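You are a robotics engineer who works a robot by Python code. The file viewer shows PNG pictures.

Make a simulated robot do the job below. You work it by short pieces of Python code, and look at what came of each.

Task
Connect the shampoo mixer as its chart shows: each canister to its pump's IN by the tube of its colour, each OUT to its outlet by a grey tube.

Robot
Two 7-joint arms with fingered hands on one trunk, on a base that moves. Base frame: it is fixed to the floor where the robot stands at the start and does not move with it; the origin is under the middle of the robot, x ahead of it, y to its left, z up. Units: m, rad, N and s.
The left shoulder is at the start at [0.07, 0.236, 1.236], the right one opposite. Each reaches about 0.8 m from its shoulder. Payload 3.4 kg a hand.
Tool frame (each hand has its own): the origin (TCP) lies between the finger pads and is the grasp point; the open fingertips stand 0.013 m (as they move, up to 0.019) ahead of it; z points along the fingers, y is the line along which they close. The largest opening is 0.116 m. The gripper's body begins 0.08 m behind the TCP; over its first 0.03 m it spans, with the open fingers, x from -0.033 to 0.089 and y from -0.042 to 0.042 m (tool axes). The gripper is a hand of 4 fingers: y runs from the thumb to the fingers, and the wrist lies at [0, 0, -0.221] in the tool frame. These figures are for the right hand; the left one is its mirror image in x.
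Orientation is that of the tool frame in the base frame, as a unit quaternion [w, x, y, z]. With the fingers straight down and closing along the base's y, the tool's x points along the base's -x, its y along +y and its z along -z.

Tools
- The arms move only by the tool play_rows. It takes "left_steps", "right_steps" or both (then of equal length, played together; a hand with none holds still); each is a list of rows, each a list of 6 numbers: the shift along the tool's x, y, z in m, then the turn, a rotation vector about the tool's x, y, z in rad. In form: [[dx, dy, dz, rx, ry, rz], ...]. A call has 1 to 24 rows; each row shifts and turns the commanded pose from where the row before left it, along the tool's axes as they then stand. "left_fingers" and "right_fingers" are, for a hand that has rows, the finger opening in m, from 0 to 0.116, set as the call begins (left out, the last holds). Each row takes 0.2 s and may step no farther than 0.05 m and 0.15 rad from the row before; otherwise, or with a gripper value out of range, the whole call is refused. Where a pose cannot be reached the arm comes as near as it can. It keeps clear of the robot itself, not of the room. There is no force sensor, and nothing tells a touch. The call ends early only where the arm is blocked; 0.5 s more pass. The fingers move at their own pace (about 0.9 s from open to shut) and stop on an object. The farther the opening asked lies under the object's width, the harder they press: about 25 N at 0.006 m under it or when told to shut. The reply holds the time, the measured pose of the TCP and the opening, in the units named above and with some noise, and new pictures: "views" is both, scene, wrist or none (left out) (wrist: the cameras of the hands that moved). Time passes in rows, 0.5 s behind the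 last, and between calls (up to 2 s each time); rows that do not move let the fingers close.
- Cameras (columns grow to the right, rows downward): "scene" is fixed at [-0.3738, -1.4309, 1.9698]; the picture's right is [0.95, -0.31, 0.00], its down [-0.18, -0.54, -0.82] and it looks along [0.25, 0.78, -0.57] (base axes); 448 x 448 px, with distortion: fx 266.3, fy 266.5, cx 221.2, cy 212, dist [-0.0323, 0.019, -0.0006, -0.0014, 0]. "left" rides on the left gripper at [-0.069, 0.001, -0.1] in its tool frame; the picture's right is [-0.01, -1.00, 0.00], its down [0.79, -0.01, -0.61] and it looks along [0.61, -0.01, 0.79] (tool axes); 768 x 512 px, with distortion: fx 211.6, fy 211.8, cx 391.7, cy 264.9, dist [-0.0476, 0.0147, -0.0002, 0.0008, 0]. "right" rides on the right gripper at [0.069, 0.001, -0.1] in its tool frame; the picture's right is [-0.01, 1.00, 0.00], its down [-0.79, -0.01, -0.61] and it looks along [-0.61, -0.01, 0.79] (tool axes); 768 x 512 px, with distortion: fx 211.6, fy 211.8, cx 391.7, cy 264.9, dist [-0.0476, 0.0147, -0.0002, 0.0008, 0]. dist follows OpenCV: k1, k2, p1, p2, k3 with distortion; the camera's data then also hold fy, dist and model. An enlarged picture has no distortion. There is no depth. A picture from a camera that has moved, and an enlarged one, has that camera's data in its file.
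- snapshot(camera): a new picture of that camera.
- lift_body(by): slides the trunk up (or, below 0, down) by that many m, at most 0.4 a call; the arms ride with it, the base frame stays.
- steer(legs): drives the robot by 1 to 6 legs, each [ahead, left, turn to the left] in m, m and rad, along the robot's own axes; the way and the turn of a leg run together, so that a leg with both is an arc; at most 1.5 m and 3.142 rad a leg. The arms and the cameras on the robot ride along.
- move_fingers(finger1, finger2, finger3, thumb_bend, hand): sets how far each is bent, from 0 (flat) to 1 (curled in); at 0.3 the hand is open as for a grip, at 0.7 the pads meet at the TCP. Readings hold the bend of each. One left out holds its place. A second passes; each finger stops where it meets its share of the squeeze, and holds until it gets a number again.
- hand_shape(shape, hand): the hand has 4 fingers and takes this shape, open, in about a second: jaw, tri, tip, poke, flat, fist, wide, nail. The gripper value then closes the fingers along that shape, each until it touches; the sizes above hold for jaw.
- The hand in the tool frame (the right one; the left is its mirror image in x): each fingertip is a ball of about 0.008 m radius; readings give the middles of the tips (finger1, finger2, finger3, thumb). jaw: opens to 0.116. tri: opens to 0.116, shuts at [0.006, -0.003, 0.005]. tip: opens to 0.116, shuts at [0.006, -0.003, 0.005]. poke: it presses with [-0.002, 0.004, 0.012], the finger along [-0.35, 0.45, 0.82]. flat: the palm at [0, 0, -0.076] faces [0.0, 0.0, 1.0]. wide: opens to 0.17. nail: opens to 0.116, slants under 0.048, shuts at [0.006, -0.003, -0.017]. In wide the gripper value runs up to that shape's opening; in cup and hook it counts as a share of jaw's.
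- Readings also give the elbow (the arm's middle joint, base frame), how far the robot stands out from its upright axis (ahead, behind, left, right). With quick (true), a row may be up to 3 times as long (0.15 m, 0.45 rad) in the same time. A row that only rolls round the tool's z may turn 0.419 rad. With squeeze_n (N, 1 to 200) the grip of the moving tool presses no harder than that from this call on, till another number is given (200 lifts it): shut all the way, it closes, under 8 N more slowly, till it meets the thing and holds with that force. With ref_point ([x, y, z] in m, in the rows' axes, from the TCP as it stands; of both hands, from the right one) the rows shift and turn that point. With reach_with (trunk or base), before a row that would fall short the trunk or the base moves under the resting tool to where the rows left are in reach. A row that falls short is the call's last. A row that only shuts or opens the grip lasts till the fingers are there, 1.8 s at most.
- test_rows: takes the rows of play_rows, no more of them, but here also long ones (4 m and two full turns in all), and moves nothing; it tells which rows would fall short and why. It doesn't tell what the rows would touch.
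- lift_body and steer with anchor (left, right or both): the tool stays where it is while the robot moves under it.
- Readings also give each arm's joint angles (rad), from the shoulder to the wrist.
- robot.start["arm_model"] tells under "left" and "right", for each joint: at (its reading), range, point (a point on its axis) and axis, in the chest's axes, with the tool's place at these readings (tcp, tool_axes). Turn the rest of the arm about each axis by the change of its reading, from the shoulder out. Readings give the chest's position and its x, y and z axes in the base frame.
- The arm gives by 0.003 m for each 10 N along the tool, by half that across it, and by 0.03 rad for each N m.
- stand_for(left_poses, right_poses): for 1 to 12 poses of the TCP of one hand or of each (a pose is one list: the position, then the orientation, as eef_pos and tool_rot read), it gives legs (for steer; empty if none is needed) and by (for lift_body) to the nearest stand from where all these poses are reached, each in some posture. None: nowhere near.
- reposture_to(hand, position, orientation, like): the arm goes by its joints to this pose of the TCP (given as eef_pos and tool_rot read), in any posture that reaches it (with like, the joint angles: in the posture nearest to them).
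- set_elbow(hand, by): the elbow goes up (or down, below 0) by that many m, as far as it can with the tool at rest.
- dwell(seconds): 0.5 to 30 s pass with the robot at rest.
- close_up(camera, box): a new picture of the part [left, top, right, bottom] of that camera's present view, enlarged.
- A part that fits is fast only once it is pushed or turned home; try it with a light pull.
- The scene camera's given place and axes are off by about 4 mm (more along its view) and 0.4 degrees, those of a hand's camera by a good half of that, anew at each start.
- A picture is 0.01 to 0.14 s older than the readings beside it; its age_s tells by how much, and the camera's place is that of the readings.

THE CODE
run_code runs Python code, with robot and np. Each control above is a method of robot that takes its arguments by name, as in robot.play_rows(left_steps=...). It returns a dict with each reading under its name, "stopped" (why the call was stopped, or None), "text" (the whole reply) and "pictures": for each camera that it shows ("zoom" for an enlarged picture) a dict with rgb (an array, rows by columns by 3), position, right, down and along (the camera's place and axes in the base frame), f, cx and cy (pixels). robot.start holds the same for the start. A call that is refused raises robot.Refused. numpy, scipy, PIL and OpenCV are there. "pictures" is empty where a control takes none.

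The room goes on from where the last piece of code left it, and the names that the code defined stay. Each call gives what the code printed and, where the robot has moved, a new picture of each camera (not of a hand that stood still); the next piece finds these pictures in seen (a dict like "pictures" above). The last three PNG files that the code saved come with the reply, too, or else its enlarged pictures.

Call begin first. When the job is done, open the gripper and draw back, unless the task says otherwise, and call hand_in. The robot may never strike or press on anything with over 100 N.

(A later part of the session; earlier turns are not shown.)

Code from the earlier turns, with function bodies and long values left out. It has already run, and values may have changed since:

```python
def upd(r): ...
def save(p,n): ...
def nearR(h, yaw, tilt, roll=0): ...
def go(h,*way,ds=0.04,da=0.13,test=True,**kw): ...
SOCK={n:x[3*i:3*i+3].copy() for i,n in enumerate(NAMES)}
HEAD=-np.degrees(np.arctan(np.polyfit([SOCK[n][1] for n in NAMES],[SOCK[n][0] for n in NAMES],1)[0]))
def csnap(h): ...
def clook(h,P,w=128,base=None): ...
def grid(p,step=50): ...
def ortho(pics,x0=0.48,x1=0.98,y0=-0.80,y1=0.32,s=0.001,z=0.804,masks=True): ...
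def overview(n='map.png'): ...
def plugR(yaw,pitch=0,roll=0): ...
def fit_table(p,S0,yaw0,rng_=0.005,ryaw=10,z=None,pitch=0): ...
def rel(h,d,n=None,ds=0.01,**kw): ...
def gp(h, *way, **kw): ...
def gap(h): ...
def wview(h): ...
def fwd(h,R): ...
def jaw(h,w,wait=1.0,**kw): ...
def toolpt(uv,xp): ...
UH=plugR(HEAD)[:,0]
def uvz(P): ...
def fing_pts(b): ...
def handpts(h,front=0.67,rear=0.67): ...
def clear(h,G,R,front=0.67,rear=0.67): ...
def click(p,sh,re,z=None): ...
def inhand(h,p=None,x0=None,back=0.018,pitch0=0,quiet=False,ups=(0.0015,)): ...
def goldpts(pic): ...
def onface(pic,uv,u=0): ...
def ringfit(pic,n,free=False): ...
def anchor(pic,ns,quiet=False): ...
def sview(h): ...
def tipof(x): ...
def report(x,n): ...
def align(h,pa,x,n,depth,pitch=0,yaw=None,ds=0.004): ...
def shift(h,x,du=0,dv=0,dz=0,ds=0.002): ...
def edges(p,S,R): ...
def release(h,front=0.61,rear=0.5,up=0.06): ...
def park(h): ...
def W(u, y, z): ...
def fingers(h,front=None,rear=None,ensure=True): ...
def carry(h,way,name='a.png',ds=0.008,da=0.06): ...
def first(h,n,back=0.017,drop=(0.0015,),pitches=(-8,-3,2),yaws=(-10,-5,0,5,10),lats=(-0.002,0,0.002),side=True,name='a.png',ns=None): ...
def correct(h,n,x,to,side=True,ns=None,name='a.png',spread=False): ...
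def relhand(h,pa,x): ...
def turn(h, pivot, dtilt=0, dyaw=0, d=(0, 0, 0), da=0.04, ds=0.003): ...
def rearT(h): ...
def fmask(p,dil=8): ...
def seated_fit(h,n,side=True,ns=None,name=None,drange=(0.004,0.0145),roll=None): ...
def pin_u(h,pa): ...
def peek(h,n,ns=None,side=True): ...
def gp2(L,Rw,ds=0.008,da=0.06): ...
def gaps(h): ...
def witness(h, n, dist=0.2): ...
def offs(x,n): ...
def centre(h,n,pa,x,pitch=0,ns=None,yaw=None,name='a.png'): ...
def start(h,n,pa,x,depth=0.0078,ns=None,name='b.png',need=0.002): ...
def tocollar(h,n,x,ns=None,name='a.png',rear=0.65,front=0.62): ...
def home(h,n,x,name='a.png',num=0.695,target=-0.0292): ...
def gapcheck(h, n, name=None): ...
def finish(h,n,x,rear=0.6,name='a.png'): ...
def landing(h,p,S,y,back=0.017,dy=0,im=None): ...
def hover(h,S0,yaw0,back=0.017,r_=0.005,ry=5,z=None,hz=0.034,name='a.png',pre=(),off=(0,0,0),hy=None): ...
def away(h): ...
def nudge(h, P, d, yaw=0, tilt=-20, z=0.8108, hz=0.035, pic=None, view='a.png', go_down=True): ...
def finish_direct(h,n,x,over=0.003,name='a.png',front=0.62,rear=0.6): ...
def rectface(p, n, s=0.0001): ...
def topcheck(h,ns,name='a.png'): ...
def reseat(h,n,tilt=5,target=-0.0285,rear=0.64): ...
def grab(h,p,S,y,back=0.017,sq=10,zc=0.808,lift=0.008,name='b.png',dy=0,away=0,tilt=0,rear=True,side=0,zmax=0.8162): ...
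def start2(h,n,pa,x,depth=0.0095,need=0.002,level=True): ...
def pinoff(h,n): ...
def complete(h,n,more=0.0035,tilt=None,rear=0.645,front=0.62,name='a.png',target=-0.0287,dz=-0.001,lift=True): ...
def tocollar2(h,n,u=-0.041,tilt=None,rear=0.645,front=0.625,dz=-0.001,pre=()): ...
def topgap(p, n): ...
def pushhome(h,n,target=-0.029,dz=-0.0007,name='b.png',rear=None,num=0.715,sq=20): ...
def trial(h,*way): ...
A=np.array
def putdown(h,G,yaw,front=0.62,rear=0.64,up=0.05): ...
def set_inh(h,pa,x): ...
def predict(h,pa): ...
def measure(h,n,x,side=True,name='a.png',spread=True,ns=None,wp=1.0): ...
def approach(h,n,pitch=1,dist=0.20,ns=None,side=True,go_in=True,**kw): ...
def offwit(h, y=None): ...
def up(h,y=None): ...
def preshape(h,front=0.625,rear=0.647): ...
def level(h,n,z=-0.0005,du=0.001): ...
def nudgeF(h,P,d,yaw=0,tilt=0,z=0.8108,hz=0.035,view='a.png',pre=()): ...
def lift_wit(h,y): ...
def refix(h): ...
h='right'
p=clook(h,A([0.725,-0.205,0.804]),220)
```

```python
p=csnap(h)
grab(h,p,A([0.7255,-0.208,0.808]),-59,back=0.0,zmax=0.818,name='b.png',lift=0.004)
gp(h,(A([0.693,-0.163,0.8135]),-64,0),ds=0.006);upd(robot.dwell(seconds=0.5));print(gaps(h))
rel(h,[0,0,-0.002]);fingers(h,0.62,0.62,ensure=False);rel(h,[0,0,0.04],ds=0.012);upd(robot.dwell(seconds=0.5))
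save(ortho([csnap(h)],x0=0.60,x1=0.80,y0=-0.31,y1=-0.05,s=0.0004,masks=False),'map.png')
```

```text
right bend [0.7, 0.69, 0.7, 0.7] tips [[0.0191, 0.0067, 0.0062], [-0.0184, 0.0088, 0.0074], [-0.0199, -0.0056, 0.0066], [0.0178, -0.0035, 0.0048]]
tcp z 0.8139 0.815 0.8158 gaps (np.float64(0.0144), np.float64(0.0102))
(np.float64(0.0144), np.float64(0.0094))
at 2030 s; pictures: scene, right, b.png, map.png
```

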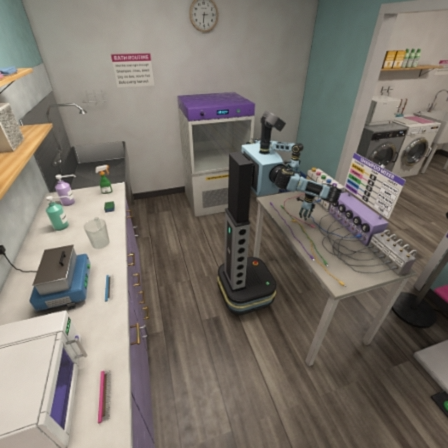

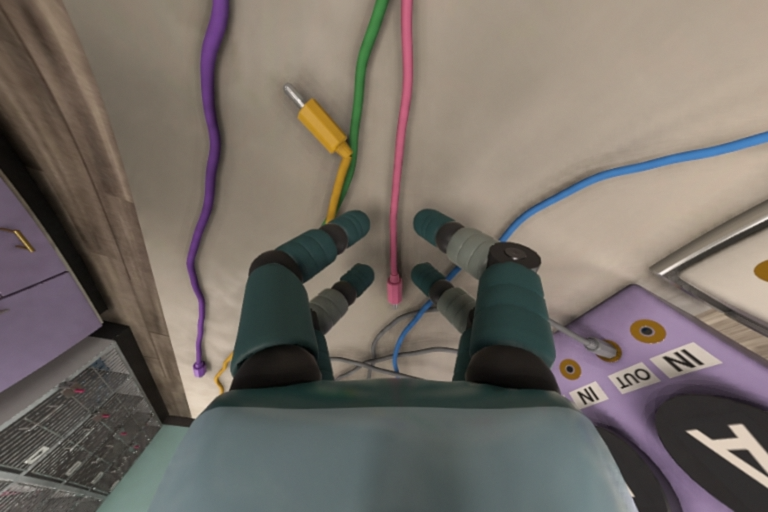

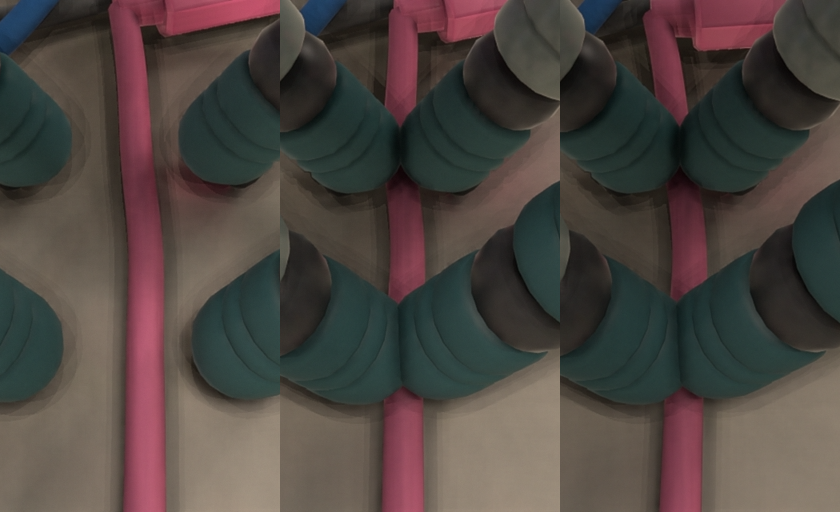

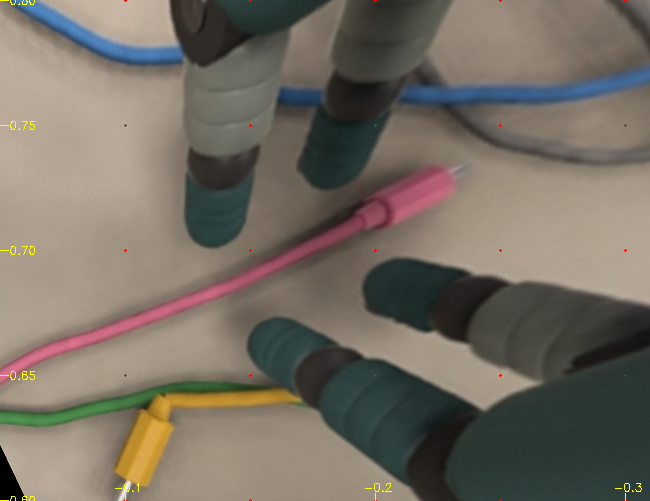

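```python
preshape(h,0.625,0.647)
p,S,y=hover(h,(0.726,-0.224),-64,back=0.018,r_=0.007,ry=8,name='c.png')
ok=grab(h,p,S,y,back=0.018,zmax=0.817);print(ok)
n='Ai';Gf=SOCK[n]-0.058*UH;Gf[2]=0.848
if ok and refix(h):
    ok=carry(h,[(A([0.725,-0.20,0.87]),-58,2),(A([0.77,-0.155,0.91]),-30,2),(A([0.83,-0.13,0.88]),-5,4),(Gf,HEAD,6)])
```

```text
pre [0.64, 0.62, 0.62, 0.63] (np.float64(0.0402), np.float64(0.0339))
plug [ 0.7261 -0.2218  0.808 ] -63.5 score 0.69 shift [0.0001 0.0022 0.    ]
right bend [0.69, 0.68, 0.66, 0.7] tips [[0.019, 0.0091, 0.0042], [-0.0187, 0.0111, 0.0047], [-0.019, -0.013, 0.0052], [0.0172, -0.0074, 0.005]]
tcp z 0.8143 0.815 0.8152 gaps (np.float64(0.0241), np.float64(0.0165))
True
gaps 0.0241 0.0165 | gaps 0.0241 0.0155 | gaps 0.0241 0.0155 | gaps 0.0241 0.0155 |
at 2052 s; pictures: scene, right, c.png, b.png, a.png
```

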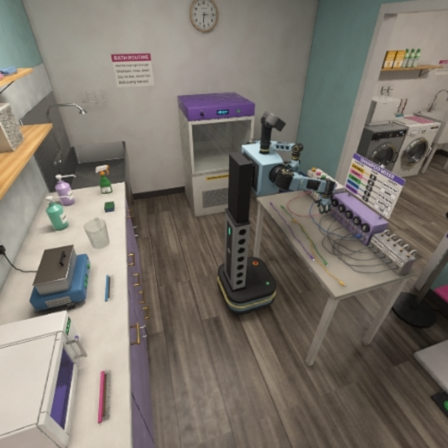

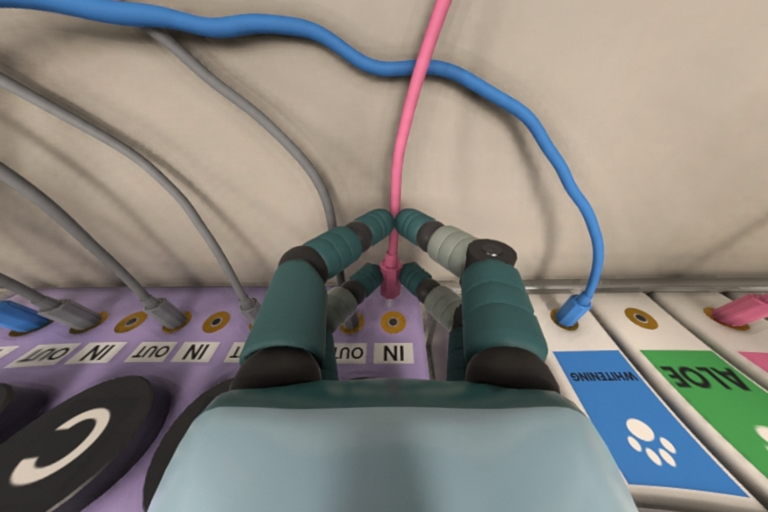

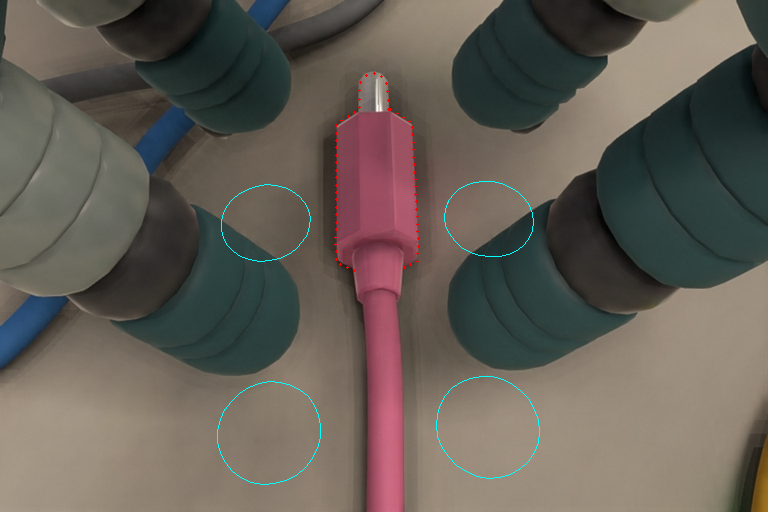

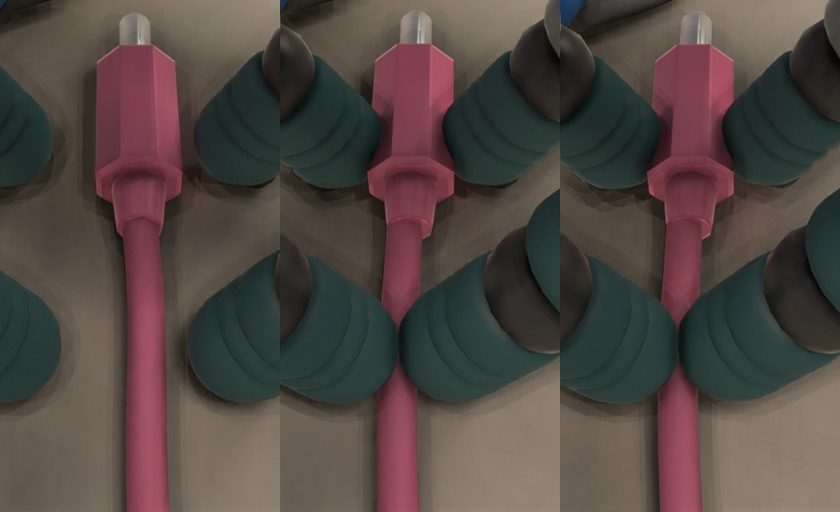

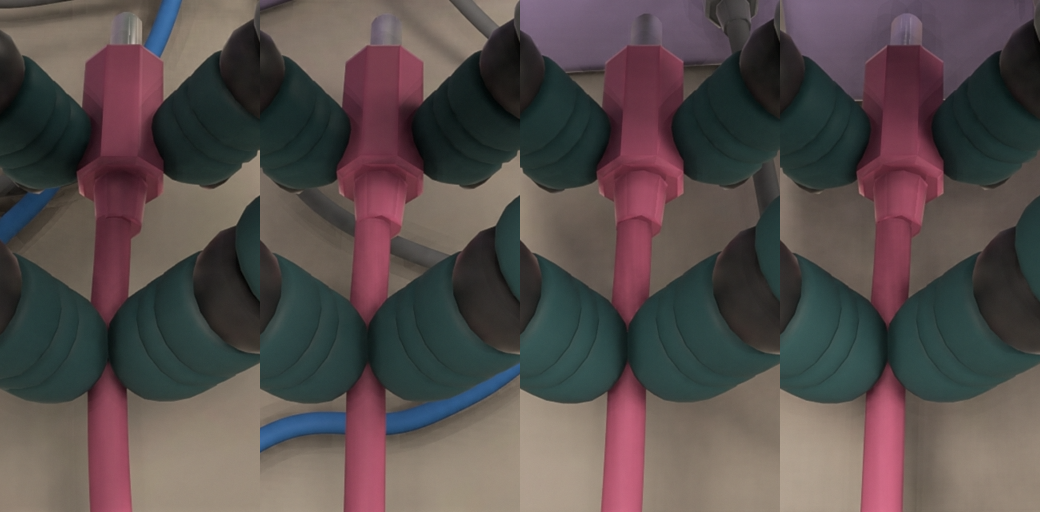

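```python
x,pa=approach(h,'Ai',pitch=6,dist=0.20,ns=['coat'],back=0.0175)
```

```text
tip depth -26.6 left -2.9 up 2.4 mm; yaw err -3.3 pitch 5.8 roll -3
rel. hand: yaw -3.1 pitch -0.2 | pinch back 17.5 side -0.3 above axis 1.9 mm, score 0.441
clear ('pump', np.float64(0.0125))
   pred -6.5 0.7 -0.3 | tip depth -5.8 left 0.8 up -0.5 mm; yaw err 0.6 pitch 5.8 roll -3
   pred -3.1 -0.5 0.9 | tip depth -2.4 left -0.3 up 0.8 mm; yaw err 0.7 pitch 5.9 roll -3
   pred -2.6 -0.5 -0.4 | tip depth -2.2 left -0.3 up -0.3 mm; yaw err 0.8 pitch 5.8 roll -3
(np.float64(0.0241), np.float64(0.0155))
extra tilt 4.0 ('pump', np.float64(0.002)) raise 1.4
pinch u -22.7 left -0.2 up -1.0 gap 24.1
depth by travel 9.2 (np.float64(0.0241), np.float64(0.0155))
at 2067 s; pictures: scene, right, left, a.png, b.png
```

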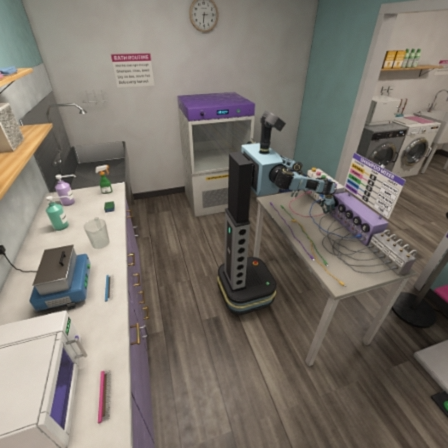

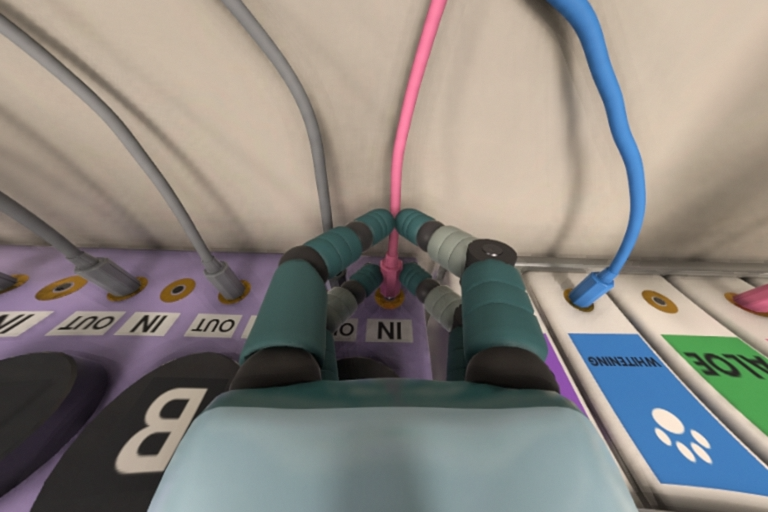

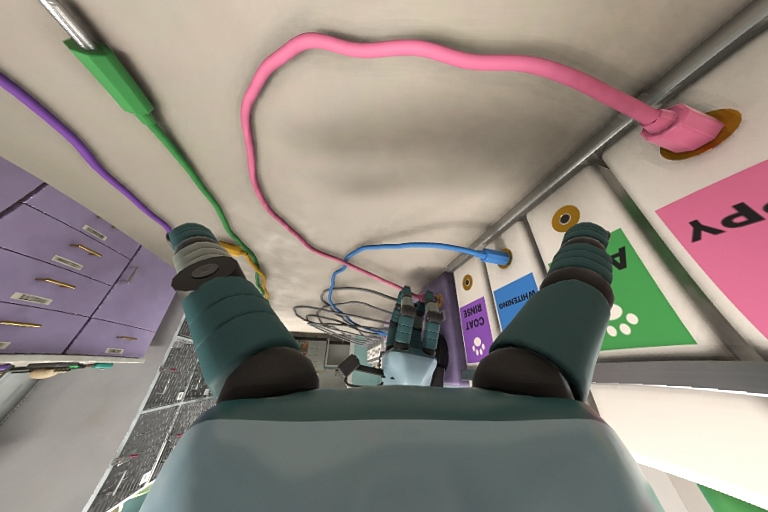

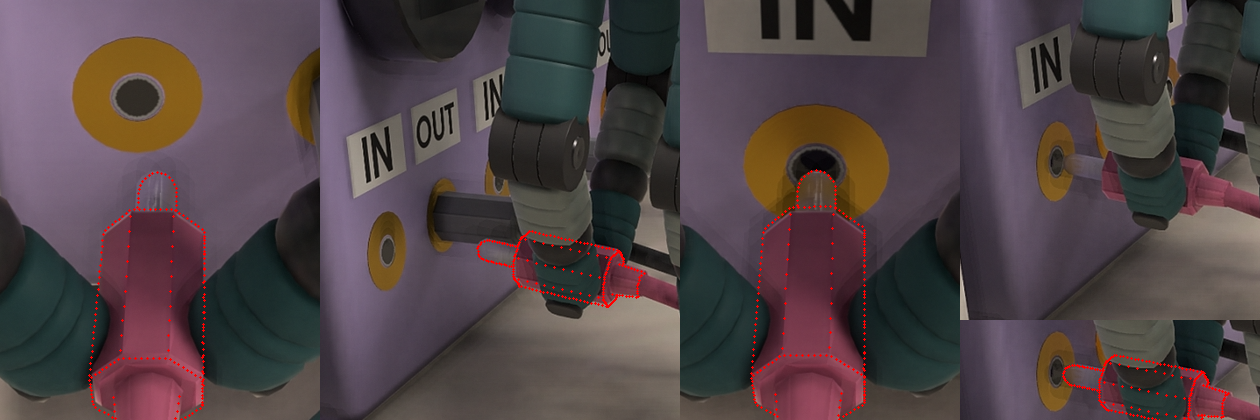

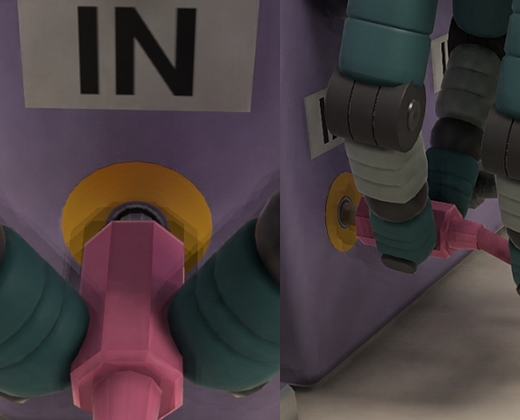

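```python
i0=level(h,'Ai',z=0.0005,du=0.0005)
im=complete(h,'Ai',more=0.0015,front=0.632,rear=0.65)
```

```text
pinch u -22.3 left 0.0 up -0.4 gap 24.1
pinch u -22.6 left 0.1 up 0.8 gap 24.1
pinch u -42.2 left 0.1 up -1.3 gap 34.7
at 2076 s; pictures: scene, right, a.png
```

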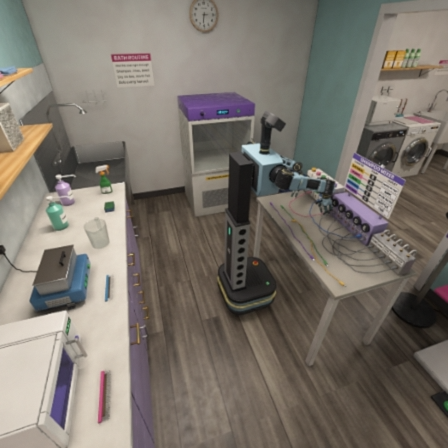

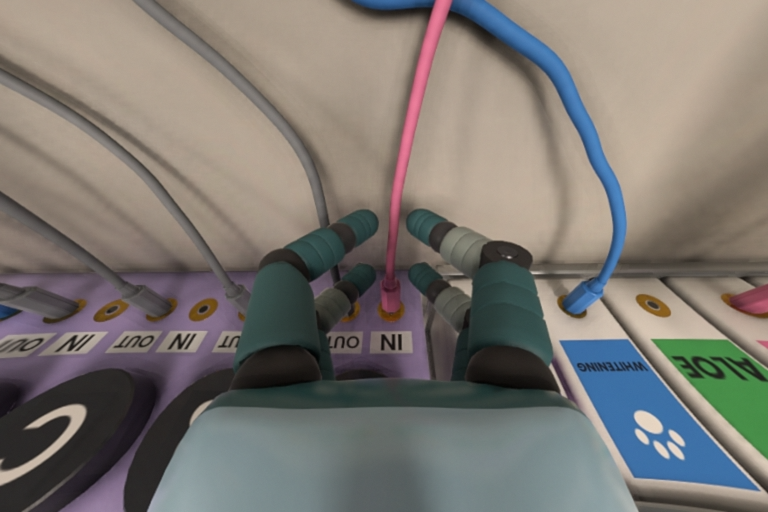

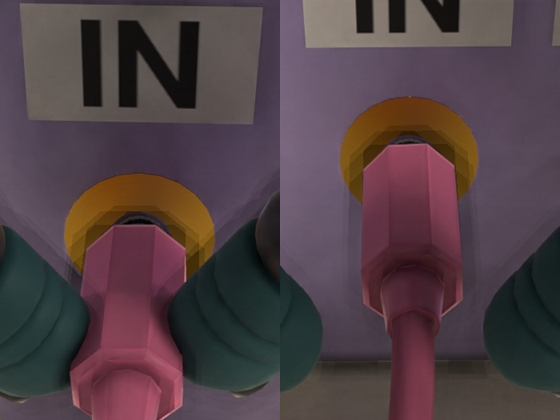

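```python
im=pushhome(h,'Ai')
offwit('left',0.12)
go('right',(A([0.78,-0.15,0.95]),nearR('right',0,5)),(A([0.70,-0.40,1.03]),nearR('right',0,-8)));fingers('right',0,0)
ps=overview()
```

```text
right bend [0.65, 0.69, 0.69, 0.65] tips [[0.0189, 0.0147, 0.0052], [-0.0193, 0.0086, 0.0038], [-0.0195, -0.0103, 0.0059], [0.0198, -0.0146, 0.0043]]
[(-42.2, 18.9), (-40.6, 18.9), (-37.7, 19.4), (-34.8, 19.5), (-30.4, 19.0), (-30.2, 19.3), (-29.8, 19.0), (-28.4, 19.8)]
pinch u -28.4 left 0.7 up -0.2 gap 19.8
pinch u -29.0 left 0.6 up -0.2 gap 19.8
at 2108 s; pictures: scene, right, left, b.png, map.png
```

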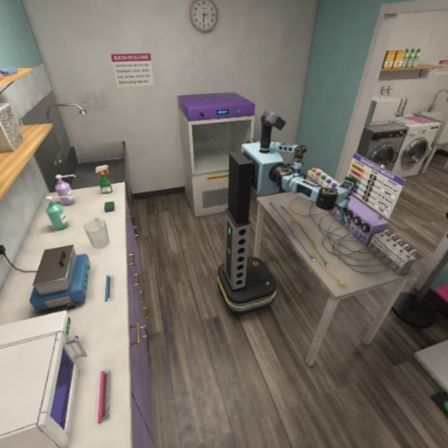

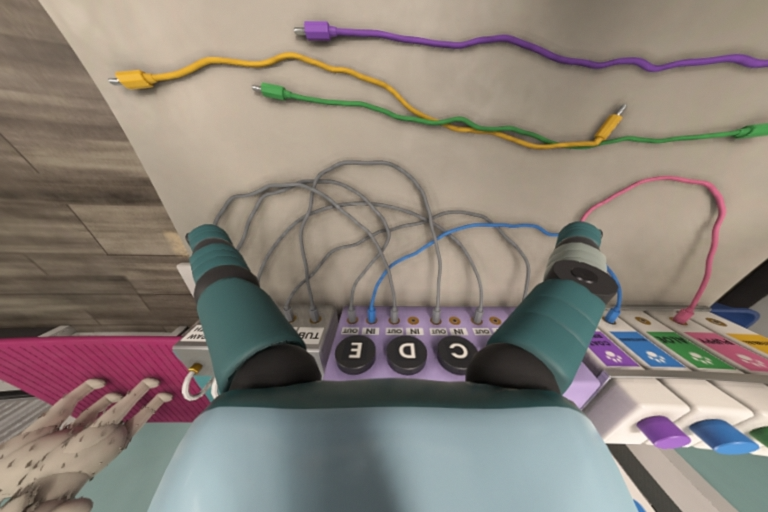

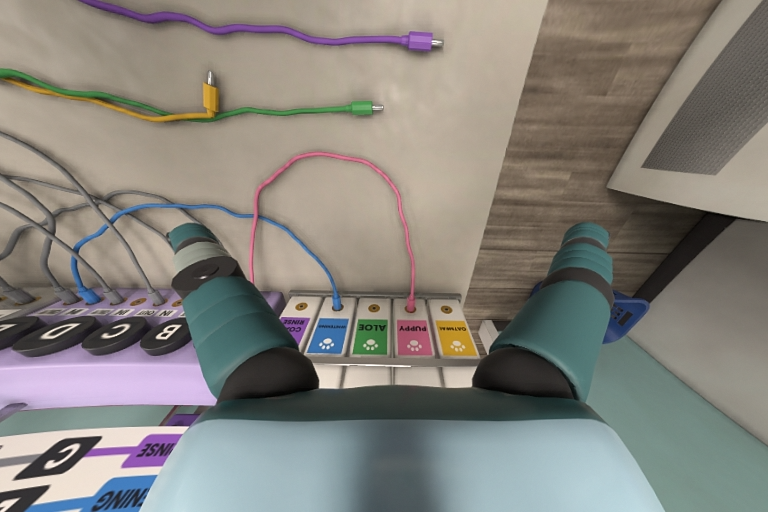

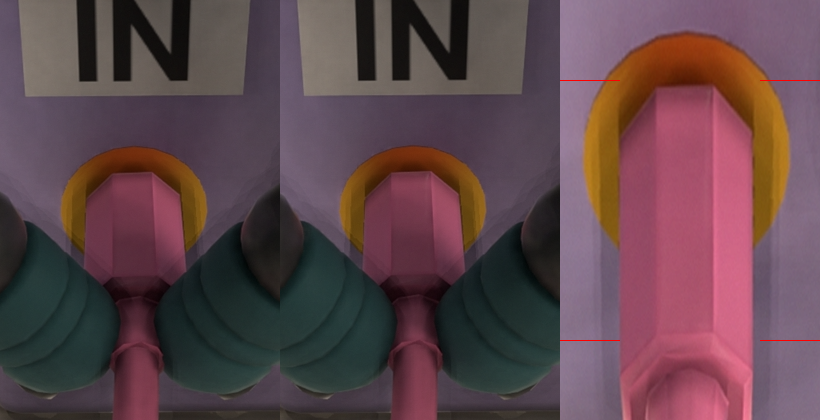

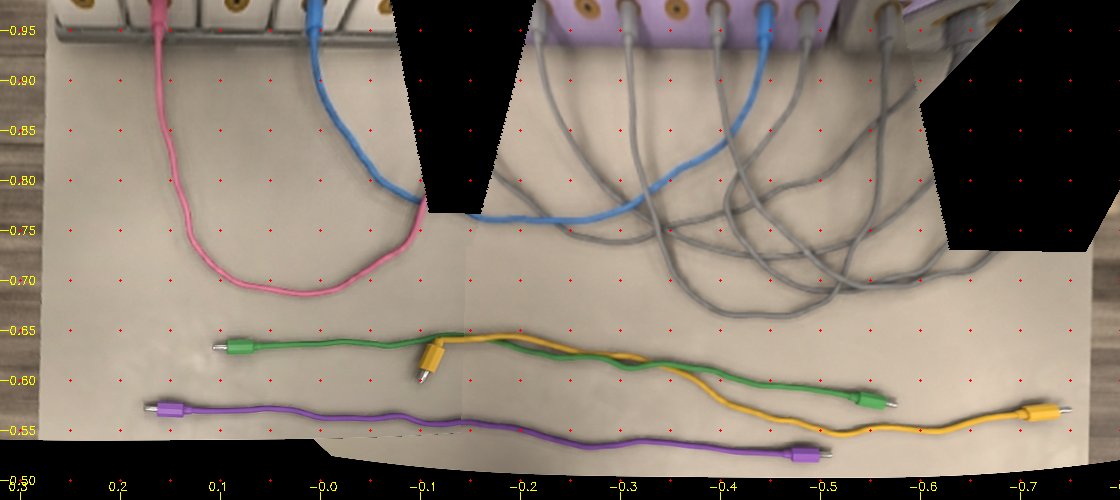

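```python
h='right'
go('left',(A([0.72,0.28,1.03]),nearR('left',0,-5)))
gp(h,(A([0.64,-0.15,0.93]),20,0))
preshape(h,0.62,0.62)
gp(h,(A([0.620,-0.111,0.845]),20,0),ds=0.02);upd(robot.dwell(seconds=0.5))
p=clook(h,A([0.615,-0.111,0.808]),200);S,y,s=fit_table(p,A([0.606,-0.106,0.808]),162,0.008,15);print(S,y,s)
save(landing(h,p,S,y,0.017),'a.png');save(grid(p),'b.png')
```

```text
pre [0.62, 0.62, 0.62, 0.62] (np.float64(0.0404), np.float64(0.0395))
[ 0.6099 -0.103   0.808 ] 157.66604723731132 0.6796278953552246
at 2120 s; pictures: scene, right, left, a.png, b.png
```

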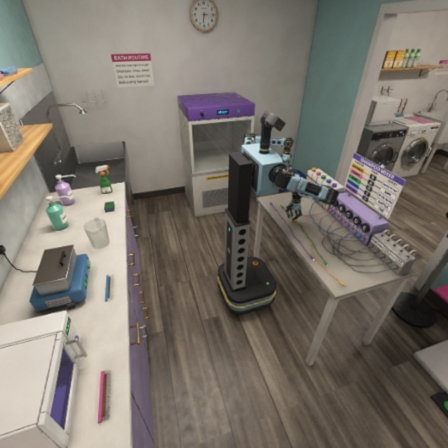

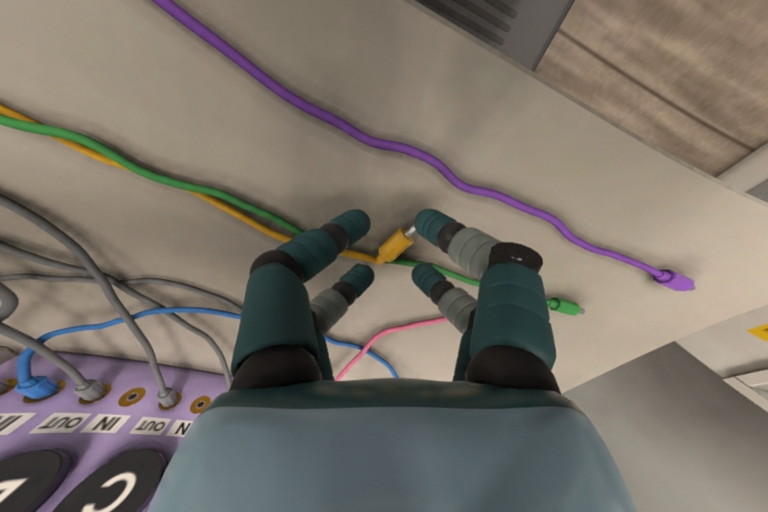

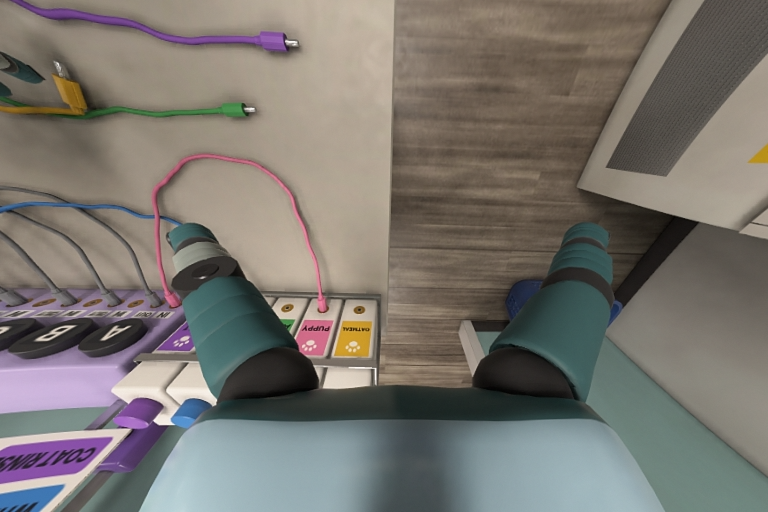

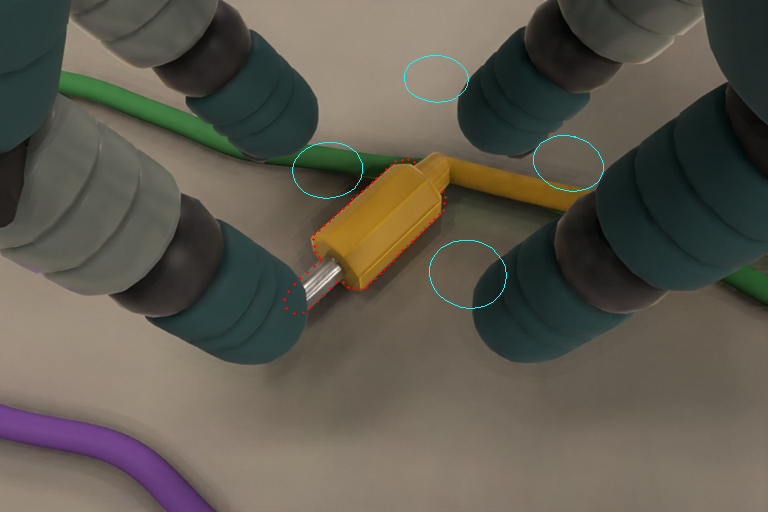

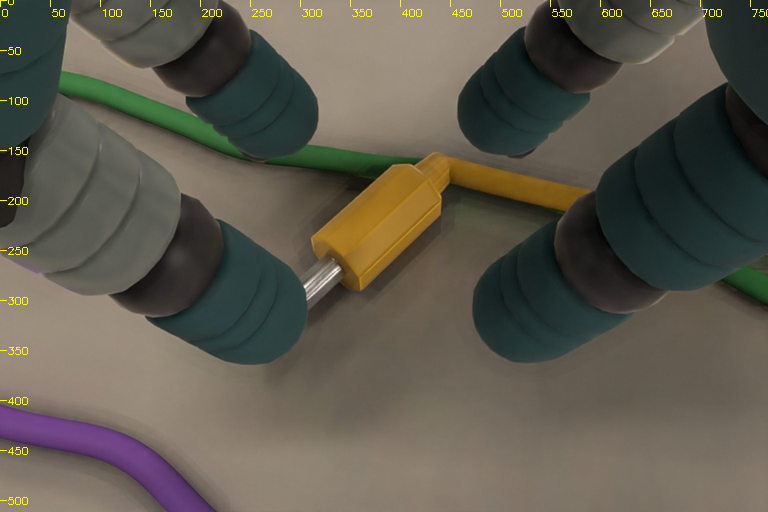

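```python
G=S-0.009*plugR(y)[:,0];yr=y-180
preshape(h,0.63,0.63)
gp(h,(G+[0,0,0.034],yr,0),ds=0.02);upd(robot.dwell(seconds=0.5))
p=clook(h,G-0.01*plugR(yr)[:,0],170);S,y,s=fit_table(p,S,y,0.003,3);G=S-0.009*plugR(y)[:,0];yr=y-180
ok=grab(h,p,G,yr,back=0.0,zmax=0.818,name='b.png');print(ok)
if gap(h)>0.021:
    ok=carry(h,[(G+[0.005,0,0.035],yr-10,0),(A([0.675,-0.105,0.84]),-88,0)],name='a.png')
    putdown(h,(0.675,-0.103),-88,front=0.61,rear=0.61)
    gp(h,(A([0.70,-0.25,0.97]),-30,0));fingers(h,0,0);upd(robot.dwell(seconds=0.5))
    save(ortho([csnap(h)],x0=0.5,x1=0.8,y0=-0.65,y1=0.1),'map.png')
```

```text
pre [0.63, 0.63, 0.63, 0.63] (np.float64(0.0371), np.float64(0.0361))
right bend [0.71, 0.67, 0.67, 0.7] tips [[0.0196, 0.007, 0.0038], [-0.0191, 0.0123, 0.0039], [-0.0187, -0.012, 0.0027], [0.0181, -0.004, 0.0036]]
tcp z 0.8137 0.814 0.8141 gaps (np.float64(0.0243), np.float64(0.011))
True
gaps 0.0243 0.0110 | go err (array([-0.0022, -0.0008, -0.0024]), array([ 0.4065, -0.0739, -0.2172]))
gaps 0.0243 0.0110 |
at 2155 s; pictures: scene, right, b.png, a.png, map.png
```

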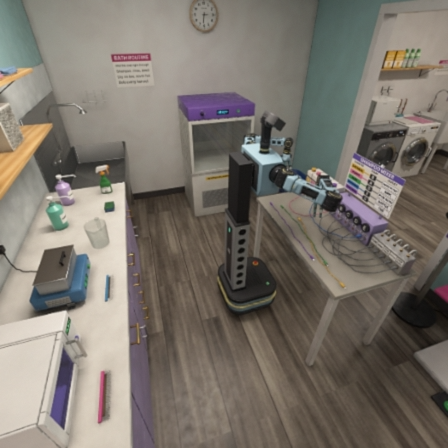

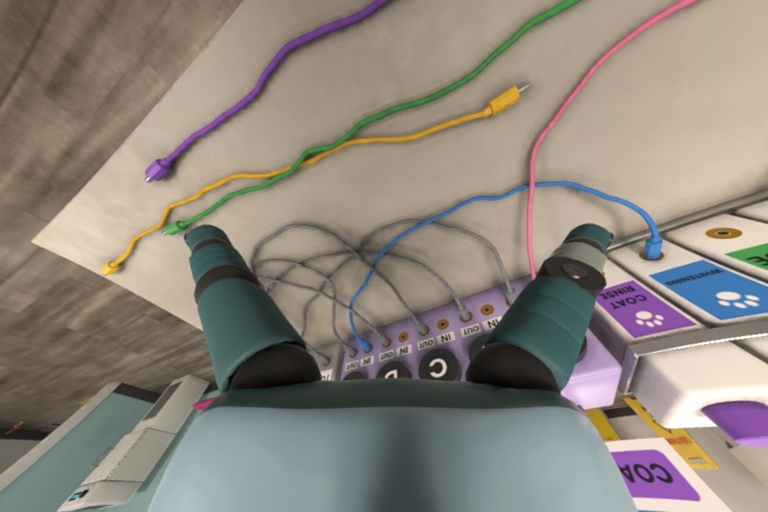

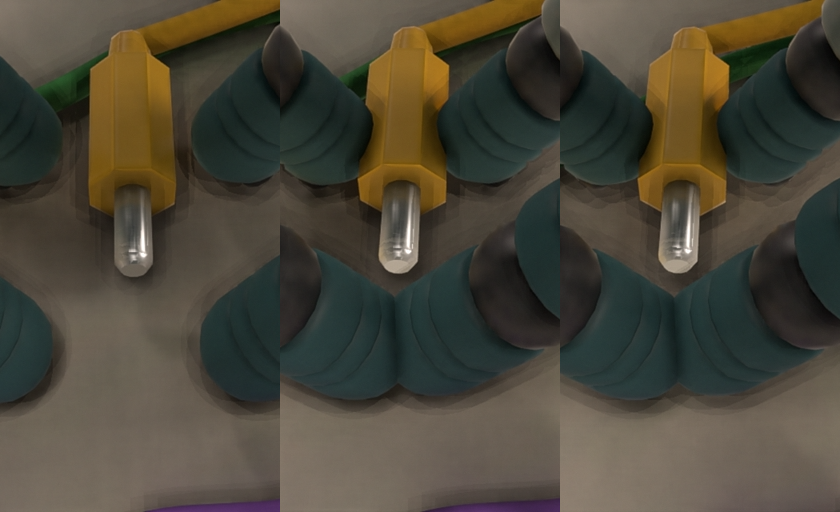

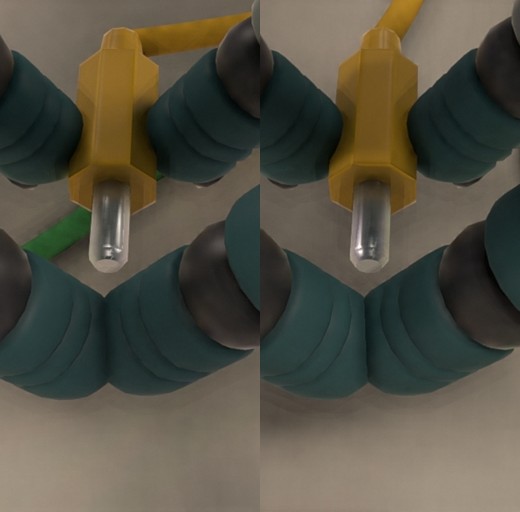

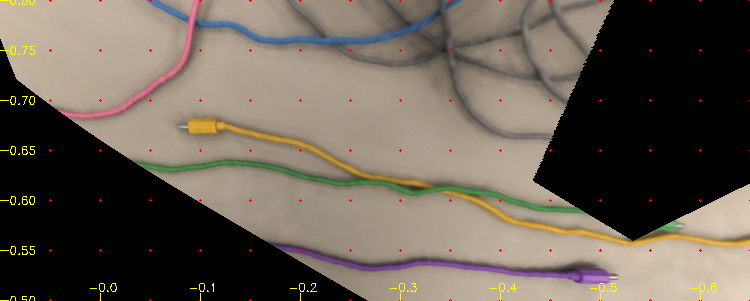

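```python
gp('right',(A([0.70,-0.30,1.0]),0,-5))
h='left'
gp(h,(A([0.66,0.12,0.94]),55,0))
preshape(h,0.62,0.645)
p,S,y=hover(h,(0.634,0.093),90,back=0.0175,pre=[(A([0.64,0.075,0.88]),90,0)],r_=0.008,ry=8,name='a.png')
ok=grab(h,p,S,y,back=0.0175,zmax=0.818);print(ok)
if ok and refix(h):
    ims=[]
    for w in [(A([0.645,0.075,0.87]),86,2),(A([0.72,0.075,0.95]),65,4),(A([0.80,0.085,0.95]),35,4)]:
        ok=carry(h,[w],name=None)
        ims.append(ortho([csnap('right')],x0=0.52,x1=0.80,y0=-0.65,y1=0.05))
        if not ok: break
    save(np.vstack(ims),'map.png')
```

```text
pre [0.64, 0.62, 0.62, 0.64] (np.float64(0.0403), np.float64(0.0336))
plug [0.6333 0.0954 0.808 ] 92.6 score 0.68 shift [-0.0007  0.0024  0.    ]
left bend [0.7, 0.68, 0.66, 0.7] tips [[-0.0199, 0.0077, 0.0057], [0.0189, 0.0107, 0.0049], [0.0188, -0.0143, 0.0046], [-0.0174, -0.0074, 0.0062]]
tcp z 0.8138 0.814 0.8155 gaps (np.float64(0.025), np.float64(0.0151))
True
gaps 0.0250 0.0151 | 
gaps 0.0250 0.0151 | 
gaps 0.0250 0.0151 |
at 2184 s; pictures: scene, right, left, a.png, b.png, map.png
```

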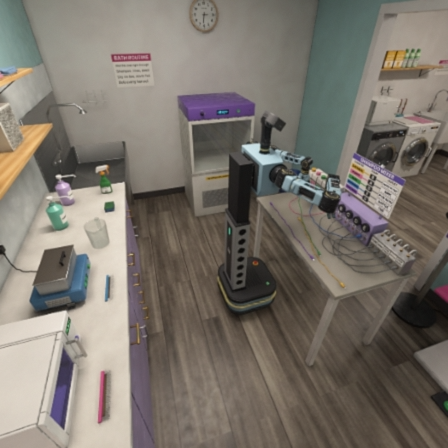

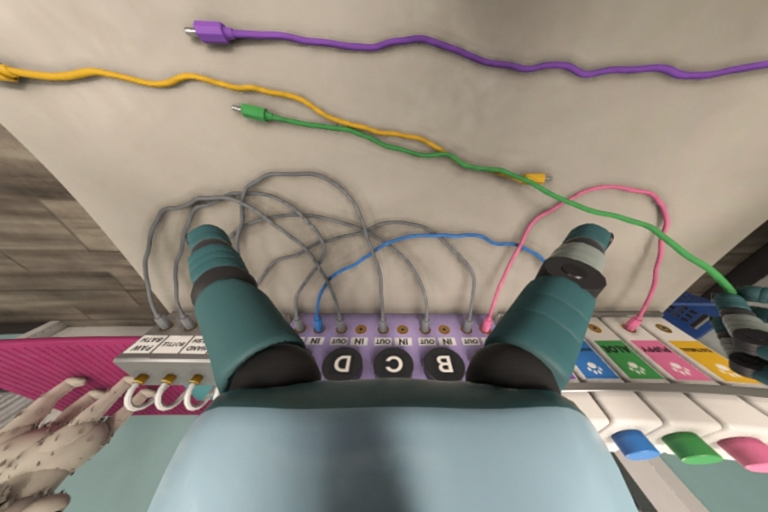

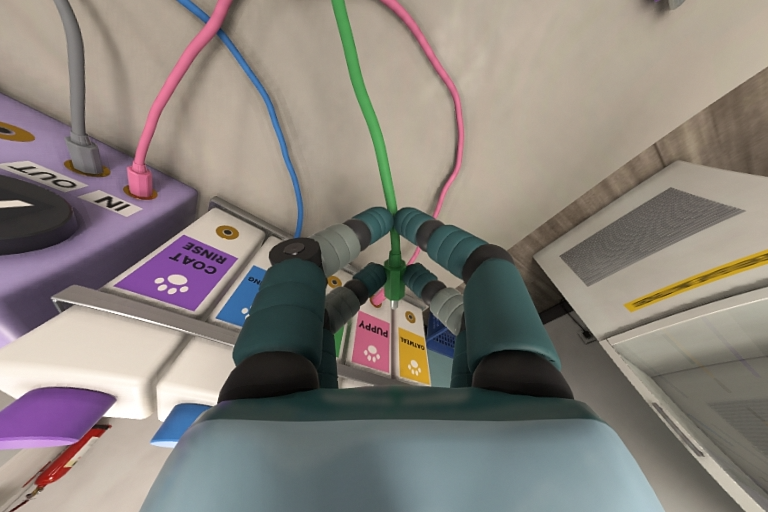

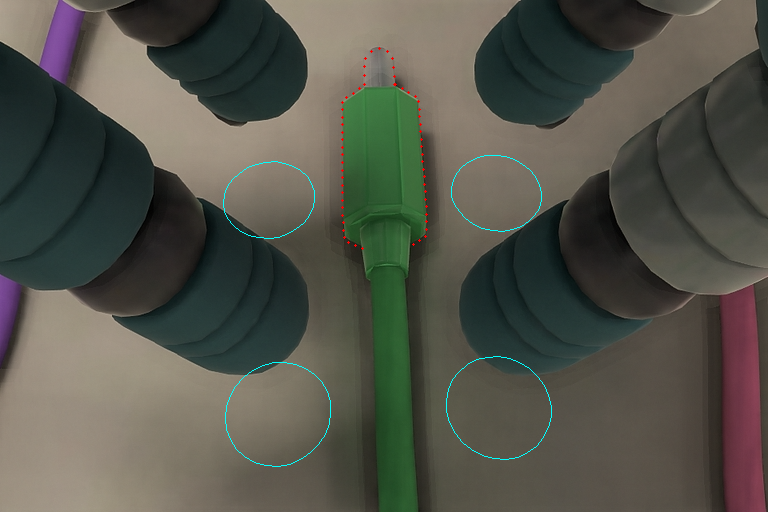

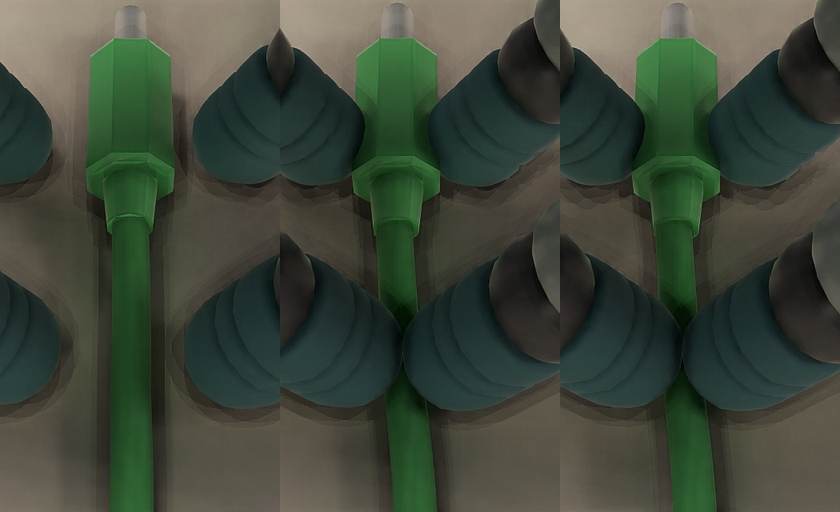

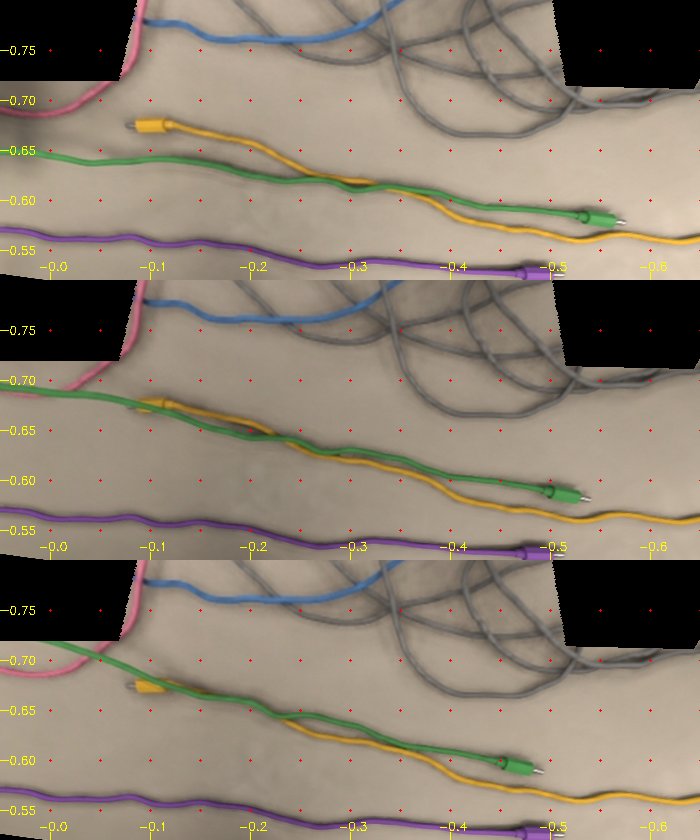

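```python
n='aloe';Gf=SOCK[n]-0.058*UH;Gf[2]=0.848
ok=carry(h,[(A([0.865,0.095,0.915]),15,5),(Gf,HEAD,6)],name='c.png')
save(ortho([csnap('right')],x0=0.52,x1=0.80,y0=-0.65,y1=0.05),'c.png')
if ok: x,pa=approach(h,n,pitch=3,dist=0.20,ns=['coat'],back=0.0175)
```

```text
gaps 0.0250 0.0151 | gaps 0.0250 0.0151 | 
tip depth -28.0 left 0.8 up 4.2 mm; yaw err -0.5 pitch 7.9 roll -2
rel. hand: yaw -0.5 pitch 1.5 | pinch back 15.7 side -1.6 above axis 1.1 mm, score 0.444
clear ('rail', np.float64(0.0146))
   pred -7.1 -0.2 -0.2 | tip depth -6.0 left -0.1 up -0.7 mm; yaw err 0.2 pitch 2.6 roll -2
   pred -2.4 -0.0 -0.4 | tip depth -1.2 left 0.0 up -0.8 mm; yaw err 0.1 pitch 2.9 roll -2
   pred -4.3 0.7 0.8 | tip depth -2.9 left 0.7 up 0.2 mm; yaw err 0.0 pitch 2.1 roll -2
(np.float64(0.025), np.float64(0.0151))
extra tilt 1.0 ('rail', np.float64(0.0025)) raise 0.1
pinch u -22.6 left -1.9 up 0.4 gap 25.0
depth by travel 8.6 (np.float64(0.025), np.float64(0.0151))
at 2209 s; pictures: scene, right, left, c.png, a.png, b.png
```

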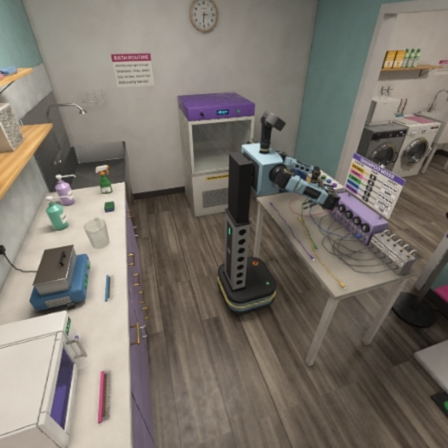

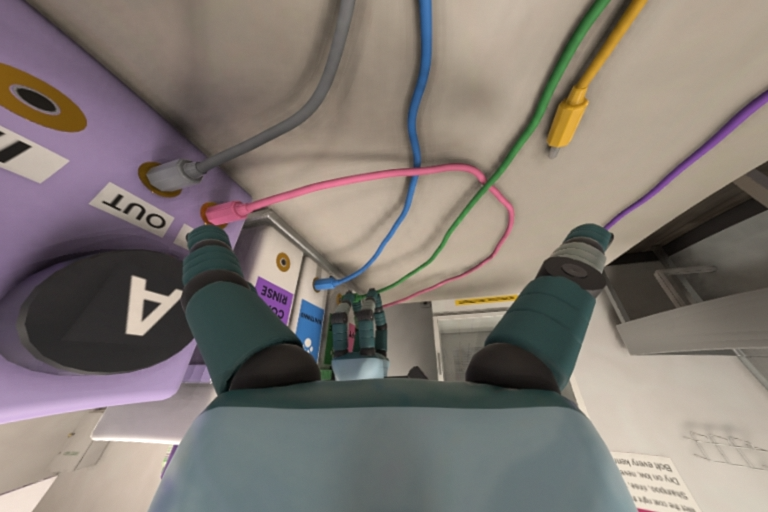

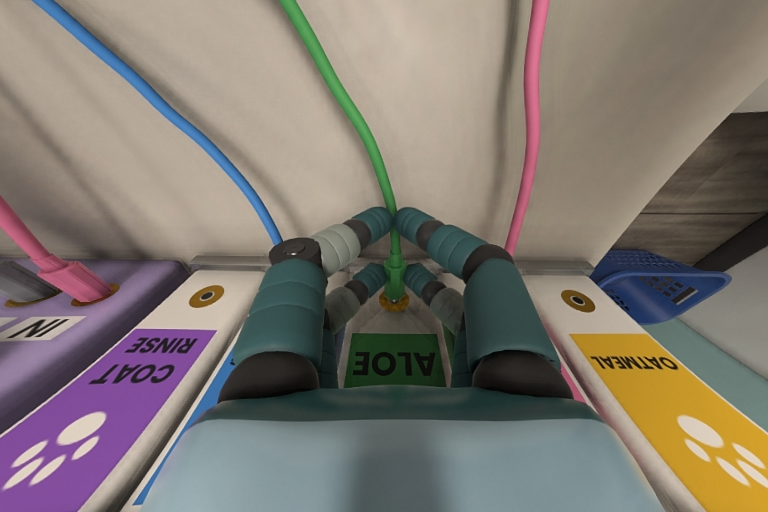

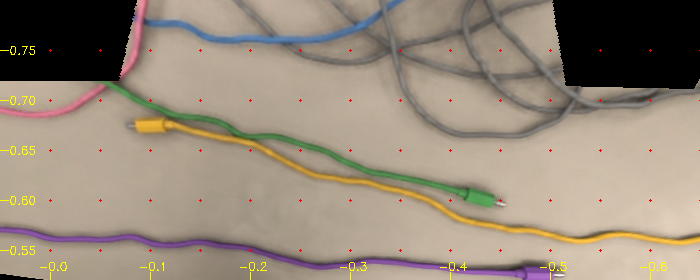

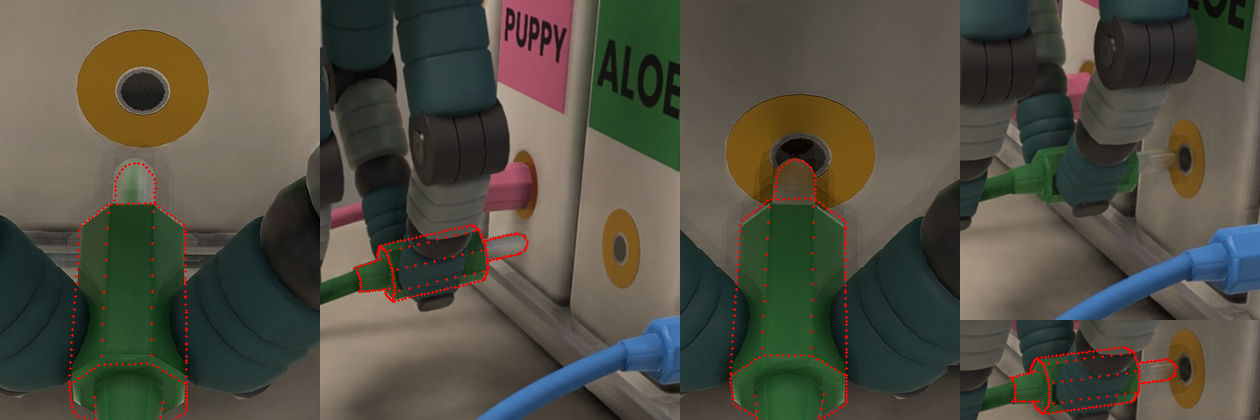

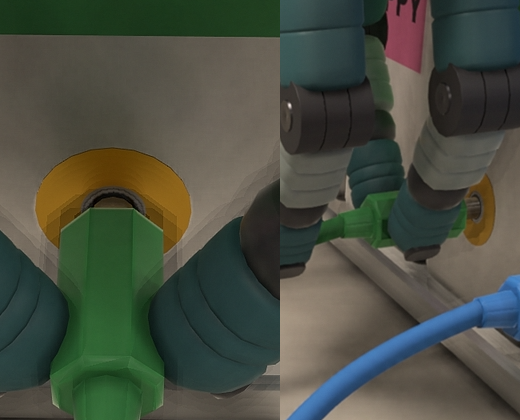

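```python
im=complete(h,'aloe',more=0.0025,front=0.62,rear=0.645)
```

```text
pinch u -21.3 left -1.3 up 0.5 gap 25.0
pinch u -40.9 left 0.1 up -1.2 gap 39.0
at 2218 s; pictures: scene, left, a.png
```

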